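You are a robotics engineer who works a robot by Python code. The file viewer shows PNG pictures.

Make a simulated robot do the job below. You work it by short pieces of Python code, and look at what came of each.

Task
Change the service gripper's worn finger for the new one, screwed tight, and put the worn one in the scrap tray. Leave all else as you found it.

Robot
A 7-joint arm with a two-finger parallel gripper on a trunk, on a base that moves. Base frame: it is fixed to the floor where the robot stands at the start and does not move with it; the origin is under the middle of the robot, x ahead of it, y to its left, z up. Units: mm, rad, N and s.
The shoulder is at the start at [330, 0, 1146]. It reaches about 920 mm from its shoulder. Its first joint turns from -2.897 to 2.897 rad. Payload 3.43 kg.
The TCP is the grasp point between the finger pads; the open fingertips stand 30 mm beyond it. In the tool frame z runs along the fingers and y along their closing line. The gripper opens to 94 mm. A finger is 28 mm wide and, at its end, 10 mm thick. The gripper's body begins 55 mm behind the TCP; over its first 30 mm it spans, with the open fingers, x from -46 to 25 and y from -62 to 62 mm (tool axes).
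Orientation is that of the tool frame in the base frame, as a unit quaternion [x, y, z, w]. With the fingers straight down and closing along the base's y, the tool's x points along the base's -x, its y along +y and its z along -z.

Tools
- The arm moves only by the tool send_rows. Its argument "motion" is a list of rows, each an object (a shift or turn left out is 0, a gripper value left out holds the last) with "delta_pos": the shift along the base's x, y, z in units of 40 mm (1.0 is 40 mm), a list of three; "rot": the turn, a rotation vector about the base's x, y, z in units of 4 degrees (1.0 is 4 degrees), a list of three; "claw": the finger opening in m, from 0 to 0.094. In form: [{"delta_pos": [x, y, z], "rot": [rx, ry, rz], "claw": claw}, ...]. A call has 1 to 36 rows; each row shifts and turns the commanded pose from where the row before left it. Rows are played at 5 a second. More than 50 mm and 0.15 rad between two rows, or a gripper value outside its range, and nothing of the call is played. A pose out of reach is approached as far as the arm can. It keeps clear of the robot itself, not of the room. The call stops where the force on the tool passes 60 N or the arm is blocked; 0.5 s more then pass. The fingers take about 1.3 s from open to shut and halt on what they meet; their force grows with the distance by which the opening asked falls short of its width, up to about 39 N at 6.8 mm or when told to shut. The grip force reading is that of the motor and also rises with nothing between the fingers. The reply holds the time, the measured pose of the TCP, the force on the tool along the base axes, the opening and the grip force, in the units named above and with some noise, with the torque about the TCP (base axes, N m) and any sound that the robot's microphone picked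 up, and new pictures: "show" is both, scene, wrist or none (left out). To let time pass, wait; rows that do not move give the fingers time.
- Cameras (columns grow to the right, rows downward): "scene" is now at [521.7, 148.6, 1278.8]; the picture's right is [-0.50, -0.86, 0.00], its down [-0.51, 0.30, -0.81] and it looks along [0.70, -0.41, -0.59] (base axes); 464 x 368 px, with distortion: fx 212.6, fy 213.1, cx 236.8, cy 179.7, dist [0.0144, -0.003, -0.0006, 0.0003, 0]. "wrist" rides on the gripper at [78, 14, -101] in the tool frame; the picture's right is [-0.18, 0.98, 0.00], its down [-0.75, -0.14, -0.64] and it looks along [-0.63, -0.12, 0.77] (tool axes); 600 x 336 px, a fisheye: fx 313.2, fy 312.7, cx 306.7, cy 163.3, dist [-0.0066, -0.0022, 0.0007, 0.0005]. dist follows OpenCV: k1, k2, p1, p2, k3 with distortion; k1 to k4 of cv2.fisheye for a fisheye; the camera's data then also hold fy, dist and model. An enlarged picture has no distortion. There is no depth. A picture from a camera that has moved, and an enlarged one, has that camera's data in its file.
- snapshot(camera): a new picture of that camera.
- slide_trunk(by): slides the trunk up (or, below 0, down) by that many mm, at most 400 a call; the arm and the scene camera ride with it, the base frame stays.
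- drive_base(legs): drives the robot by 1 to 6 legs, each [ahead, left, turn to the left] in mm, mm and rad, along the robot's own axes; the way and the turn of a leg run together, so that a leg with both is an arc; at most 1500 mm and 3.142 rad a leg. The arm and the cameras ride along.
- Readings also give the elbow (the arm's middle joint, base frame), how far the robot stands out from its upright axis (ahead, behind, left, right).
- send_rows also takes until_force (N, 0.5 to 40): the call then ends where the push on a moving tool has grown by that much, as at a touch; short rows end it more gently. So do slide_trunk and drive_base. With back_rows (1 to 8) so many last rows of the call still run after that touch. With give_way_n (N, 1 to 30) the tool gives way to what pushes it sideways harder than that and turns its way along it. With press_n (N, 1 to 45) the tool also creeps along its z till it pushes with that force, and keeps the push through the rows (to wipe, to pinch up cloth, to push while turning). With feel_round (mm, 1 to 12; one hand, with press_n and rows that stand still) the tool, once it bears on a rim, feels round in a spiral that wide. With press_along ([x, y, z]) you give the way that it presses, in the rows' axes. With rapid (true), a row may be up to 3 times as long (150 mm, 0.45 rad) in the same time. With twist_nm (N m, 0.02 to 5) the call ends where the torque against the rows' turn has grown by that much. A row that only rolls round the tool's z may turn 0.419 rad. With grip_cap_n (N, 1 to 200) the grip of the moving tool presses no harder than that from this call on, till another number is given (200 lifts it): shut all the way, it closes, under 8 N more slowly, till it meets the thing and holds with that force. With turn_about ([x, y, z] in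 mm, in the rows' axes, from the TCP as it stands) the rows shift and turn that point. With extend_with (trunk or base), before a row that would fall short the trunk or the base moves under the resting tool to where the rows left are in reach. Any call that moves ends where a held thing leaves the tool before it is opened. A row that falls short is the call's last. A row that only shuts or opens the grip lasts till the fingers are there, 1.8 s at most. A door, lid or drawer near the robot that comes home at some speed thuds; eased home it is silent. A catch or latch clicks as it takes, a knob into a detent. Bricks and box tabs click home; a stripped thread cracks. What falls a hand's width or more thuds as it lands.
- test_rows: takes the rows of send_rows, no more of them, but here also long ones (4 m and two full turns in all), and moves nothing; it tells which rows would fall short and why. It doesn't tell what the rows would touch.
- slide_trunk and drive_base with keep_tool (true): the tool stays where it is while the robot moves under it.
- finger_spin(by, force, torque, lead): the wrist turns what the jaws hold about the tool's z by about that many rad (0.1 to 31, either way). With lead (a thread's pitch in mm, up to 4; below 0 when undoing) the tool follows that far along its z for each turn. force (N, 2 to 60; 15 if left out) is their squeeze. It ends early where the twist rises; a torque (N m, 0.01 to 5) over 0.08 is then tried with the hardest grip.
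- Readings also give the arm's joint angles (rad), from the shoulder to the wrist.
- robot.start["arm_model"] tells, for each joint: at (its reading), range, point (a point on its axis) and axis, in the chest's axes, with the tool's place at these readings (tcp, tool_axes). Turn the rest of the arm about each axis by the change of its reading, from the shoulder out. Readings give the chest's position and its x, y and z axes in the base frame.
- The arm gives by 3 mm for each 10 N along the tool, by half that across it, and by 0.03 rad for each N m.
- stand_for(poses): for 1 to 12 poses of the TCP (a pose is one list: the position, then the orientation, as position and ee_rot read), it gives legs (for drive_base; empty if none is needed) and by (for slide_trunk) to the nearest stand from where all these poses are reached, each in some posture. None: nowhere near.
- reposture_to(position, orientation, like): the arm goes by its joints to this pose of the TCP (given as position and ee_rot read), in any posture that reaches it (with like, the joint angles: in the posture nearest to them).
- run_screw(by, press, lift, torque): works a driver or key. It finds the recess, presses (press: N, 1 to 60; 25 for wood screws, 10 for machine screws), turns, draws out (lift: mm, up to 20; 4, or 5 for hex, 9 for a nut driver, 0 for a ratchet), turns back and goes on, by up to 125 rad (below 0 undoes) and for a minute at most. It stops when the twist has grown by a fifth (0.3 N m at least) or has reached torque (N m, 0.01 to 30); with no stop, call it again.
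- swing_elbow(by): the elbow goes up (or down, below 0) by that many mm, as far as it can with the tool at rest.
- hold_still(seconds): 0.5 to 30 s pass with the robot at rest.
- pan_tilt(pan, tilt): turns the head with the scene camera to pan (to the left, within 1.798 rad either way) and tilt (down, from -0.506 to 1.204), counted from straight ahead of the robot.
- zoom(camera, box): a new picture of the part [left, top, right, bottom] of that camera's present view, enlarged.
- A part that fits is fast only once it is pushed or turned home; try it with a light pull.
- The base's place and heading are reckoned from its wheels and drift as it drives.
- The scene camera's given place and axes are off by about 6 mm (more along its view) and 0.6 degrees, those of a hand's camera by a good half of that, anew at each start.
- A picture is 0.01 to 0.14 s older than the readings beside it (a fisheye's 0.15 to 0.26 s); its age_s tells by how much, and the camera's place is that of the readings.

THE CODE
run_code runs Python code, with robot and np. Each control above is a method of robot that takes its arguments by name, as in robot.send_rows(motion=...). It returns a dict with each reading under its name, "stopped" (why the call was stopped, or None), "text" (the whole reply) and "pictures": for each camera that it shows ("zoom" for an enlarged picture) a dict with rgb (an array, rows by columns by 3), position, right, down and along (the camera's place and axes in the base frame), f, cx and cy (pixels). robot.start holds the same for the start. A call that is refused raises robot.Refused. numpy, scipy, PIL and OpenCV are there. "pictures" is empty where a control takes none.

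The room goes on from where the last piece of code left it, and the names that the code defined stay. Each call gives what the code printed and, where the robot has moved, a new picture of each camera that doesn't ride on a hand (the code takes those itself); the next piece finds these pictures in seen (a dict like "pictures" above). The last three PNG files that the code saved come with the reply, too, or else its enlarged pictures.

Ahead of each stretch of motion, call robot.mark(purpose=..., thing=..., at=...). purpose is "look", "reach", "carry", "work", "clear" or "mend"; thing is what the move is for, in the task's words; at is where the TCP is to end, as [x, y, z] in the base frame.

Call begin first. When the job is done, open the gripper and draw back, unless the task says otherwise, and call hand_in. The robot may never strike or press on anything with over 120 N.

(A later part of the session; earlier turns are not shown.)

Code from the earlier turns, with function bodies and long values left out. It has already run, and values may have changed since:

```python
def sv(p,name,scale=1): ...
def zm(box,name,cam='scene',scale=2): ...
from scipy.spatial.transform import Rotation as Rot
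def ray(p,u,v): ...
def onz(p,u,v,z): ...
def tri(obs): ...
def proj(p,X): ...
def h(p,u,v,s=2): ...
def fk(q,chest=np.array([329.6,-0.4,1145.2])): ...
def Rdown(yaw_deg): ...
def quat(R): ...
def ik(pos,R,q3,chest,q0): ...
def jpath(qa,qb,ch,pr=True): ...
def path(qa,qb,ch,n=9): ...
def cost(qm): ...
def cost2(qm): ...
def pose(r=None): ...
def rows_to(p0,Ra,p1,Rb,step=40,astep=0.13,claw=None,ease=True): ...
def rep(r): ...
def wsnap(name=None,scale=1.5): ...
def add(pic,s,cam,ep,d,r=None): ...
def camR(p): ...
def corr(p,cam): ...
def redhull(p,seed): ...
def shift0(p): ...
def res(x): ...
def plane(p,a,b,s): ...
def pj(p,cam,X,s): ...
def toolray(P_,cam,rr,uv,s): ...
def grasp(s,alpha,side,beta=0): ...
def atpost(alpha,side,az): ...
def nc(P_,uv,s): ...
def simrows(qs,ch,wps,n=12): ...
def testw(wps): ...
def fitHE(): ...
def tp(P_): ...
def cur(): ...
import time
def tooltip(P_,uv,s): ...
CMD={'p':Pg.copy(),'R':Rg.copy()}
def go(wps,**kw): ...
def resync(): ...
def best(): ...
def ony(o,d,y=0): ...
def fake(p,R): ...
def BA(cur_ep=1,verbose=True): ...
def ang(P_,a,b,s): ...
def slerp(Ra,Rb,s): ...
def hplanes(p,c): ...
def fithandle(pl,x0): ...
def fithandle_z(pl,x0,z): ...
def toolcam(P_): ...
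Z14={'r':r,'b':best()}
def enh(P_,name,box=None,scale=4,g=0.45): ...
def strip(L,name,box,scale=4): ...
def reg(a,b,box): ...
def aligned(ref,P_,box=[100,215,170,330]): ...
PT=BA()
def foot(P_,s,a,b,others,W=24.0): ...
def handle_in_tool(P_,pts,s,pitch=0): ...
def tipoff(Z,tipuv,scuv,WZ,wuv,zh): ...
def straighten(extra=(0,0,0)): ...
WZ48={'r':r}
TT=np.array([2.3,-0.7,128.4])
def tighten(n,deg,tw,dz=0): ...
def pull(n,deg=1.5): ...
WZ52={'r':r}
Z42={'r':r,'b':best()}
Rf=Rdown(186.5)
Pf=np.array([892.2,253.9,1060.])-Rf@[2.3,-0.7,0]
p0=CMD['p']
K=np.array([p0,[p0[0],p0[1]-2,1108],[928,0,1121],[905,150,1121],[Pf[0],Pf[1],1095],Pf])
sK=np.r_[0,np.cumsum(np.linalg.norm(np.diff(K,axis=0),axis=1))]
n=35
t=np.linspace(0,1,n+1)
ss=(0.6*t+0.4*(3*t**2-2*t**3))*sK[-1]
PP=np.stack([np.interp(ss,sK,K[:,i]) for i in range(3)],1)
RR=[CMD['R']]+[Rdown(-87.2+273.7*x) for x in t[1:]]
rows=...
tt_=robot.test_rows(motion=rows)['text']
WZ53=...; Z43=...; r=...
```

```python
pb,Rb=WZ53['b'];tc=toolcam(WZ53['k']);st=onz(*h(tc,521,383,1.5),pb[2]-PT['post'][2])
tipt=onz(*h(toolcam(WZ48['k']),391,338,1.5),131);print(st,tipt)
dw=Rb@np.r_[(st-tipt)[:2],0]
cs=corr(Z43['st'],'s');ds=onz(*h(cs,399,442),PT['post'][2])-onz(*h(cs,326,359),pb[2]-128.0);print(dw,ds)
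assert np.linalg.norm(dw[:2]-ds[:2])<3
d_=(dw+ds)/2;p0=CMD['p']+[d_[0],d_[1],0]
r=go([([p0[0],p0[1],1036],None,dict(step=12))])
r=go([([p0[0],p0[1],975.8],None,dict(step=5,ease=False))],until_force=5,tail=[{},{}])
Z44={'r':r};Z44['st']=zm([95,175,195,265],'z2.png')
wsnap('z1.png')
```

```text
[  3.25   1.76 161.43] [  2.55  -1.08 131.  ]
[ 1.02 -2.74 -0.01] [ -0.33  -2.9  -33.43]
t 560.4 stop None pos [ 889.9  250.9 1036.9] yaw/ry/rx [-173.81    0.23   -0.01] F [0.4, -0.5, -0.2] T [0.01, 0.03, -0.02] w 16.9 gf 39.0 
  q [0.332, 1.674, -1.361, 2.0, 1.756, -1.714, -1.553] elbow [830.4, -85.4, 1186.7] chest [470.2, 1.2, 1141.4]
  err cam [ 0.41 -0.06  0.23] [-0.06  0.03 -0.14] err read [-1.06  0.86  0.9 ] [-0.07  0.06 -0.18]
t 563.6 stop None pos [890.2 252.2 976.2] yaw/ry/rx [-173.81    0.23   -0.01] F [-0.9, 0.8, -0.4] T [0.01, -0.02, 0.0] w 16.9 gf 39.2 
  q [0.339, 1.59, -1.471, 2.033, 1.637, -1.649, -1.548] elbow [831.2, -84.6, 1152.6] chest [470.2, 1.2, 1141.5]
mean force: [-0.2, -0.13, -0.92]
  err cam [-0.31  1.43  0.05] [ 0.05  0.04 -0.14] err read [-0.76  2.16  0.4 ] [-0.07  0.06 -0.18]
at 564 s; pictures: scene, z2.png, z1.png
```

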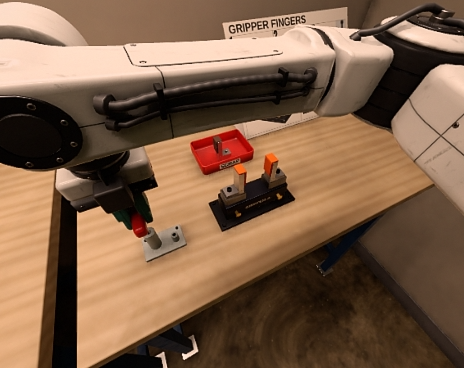

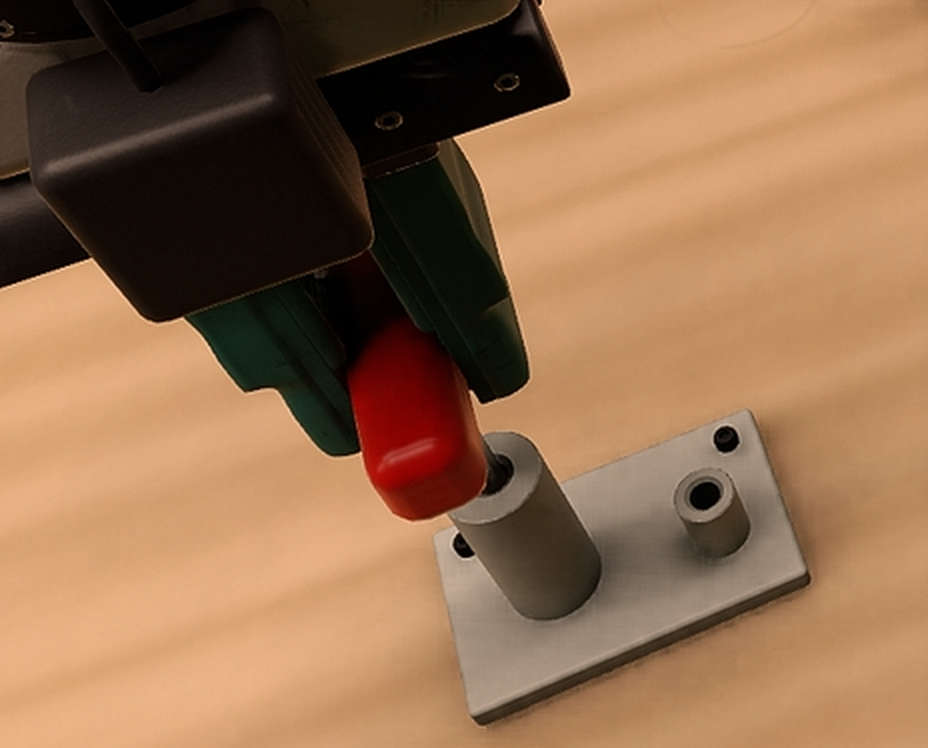

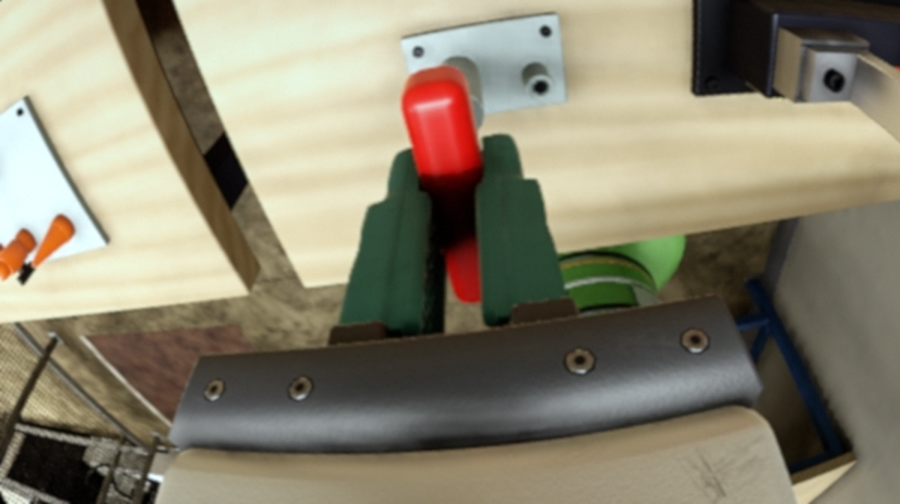

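```python
p0=CMD['p']
robot.mark(purpose='clear',thing='hex key',at=[p0[0],p0[1]+15,1140])
r=go([([p0[0],p0[1]+1,1020],None,dict(step=15,claw=0.094,ease=False)),([p0[0],p0[1]+15,1140],None,dict(step=28))],head=[{'claw':0.04}],tail=[{}])
zm([185,125,300,235],'z0.png');zm([120,192,195,267],'z1.png')
sv(robot.snapshot(camera='scene')['pictures']['scene'],'z2.png',2)
```

```text
t 566.7 stop None pos [ 889.6  265.5 1141.4] yaw/ry/rx [-173.81    0.23   -0.01] F [-1.6, -0.8, 0.0] T [0.03, -0.01, -0.01] w 93.9 gf 0.1 
  q [0.281, 1.888, -1.264, 1.836, 1.969, -1.766, -1.602] elbow [815.2, -61.2, 1267.3] chest [471.0, 0.8, 1141.3]
  err cam [ 0.01 -0.11  1.06] [-0.05 -0.02 -0.17] err read [-1.36  0.46  1.4 ] [-0.07  0.06 -0.18]
at 567 s; pictures: scene, z0.png, z1.png, z2.png
```

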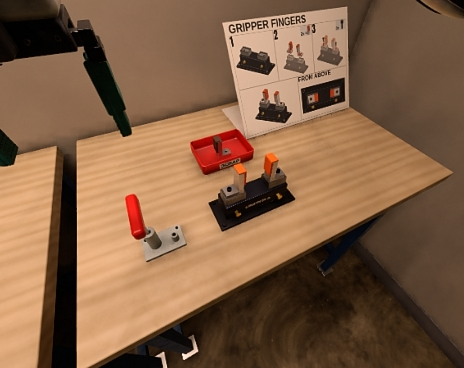

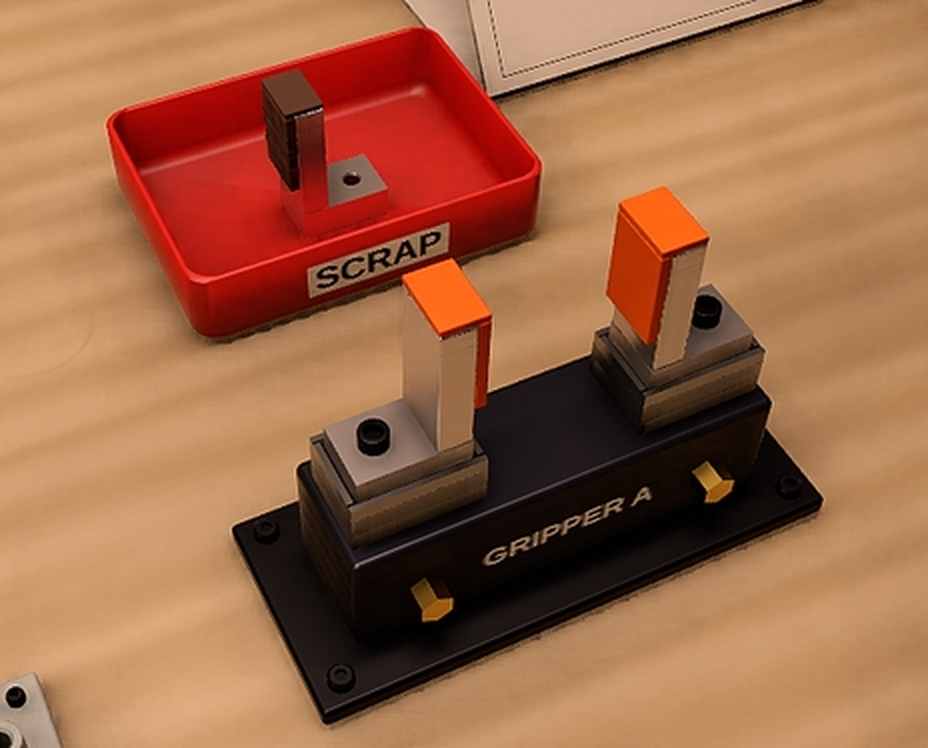

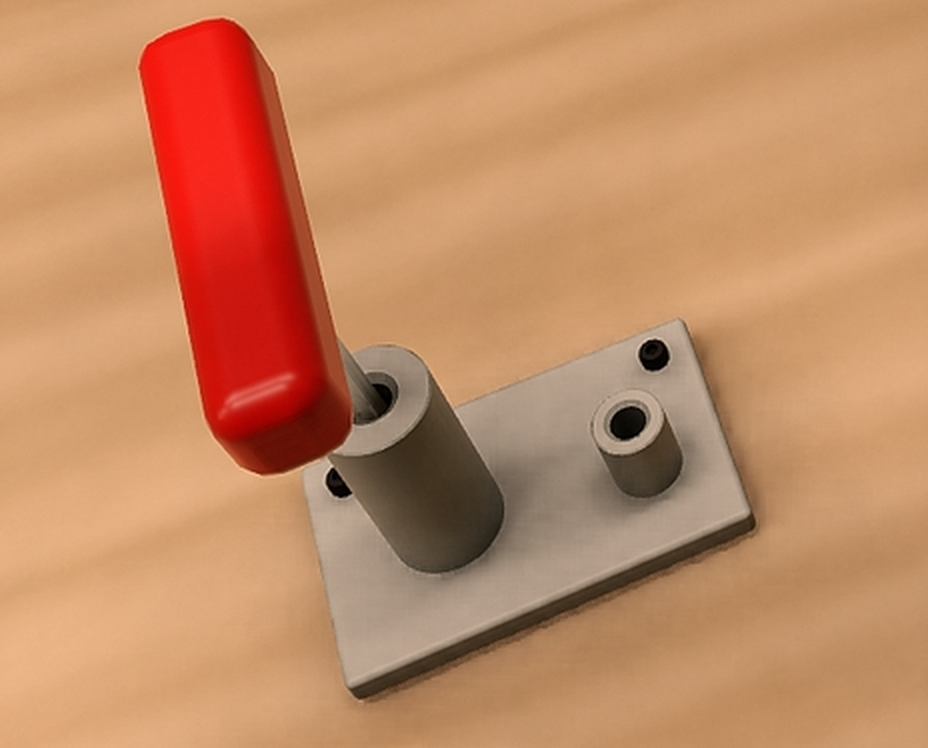

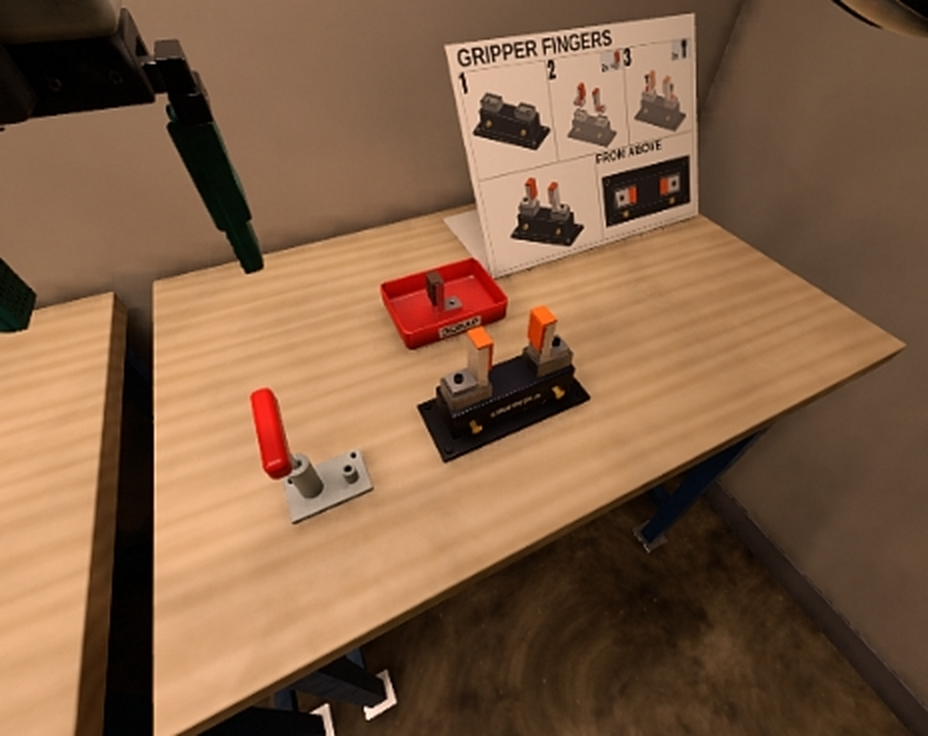

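Request:
hand_in()

```text
Handed in.
```

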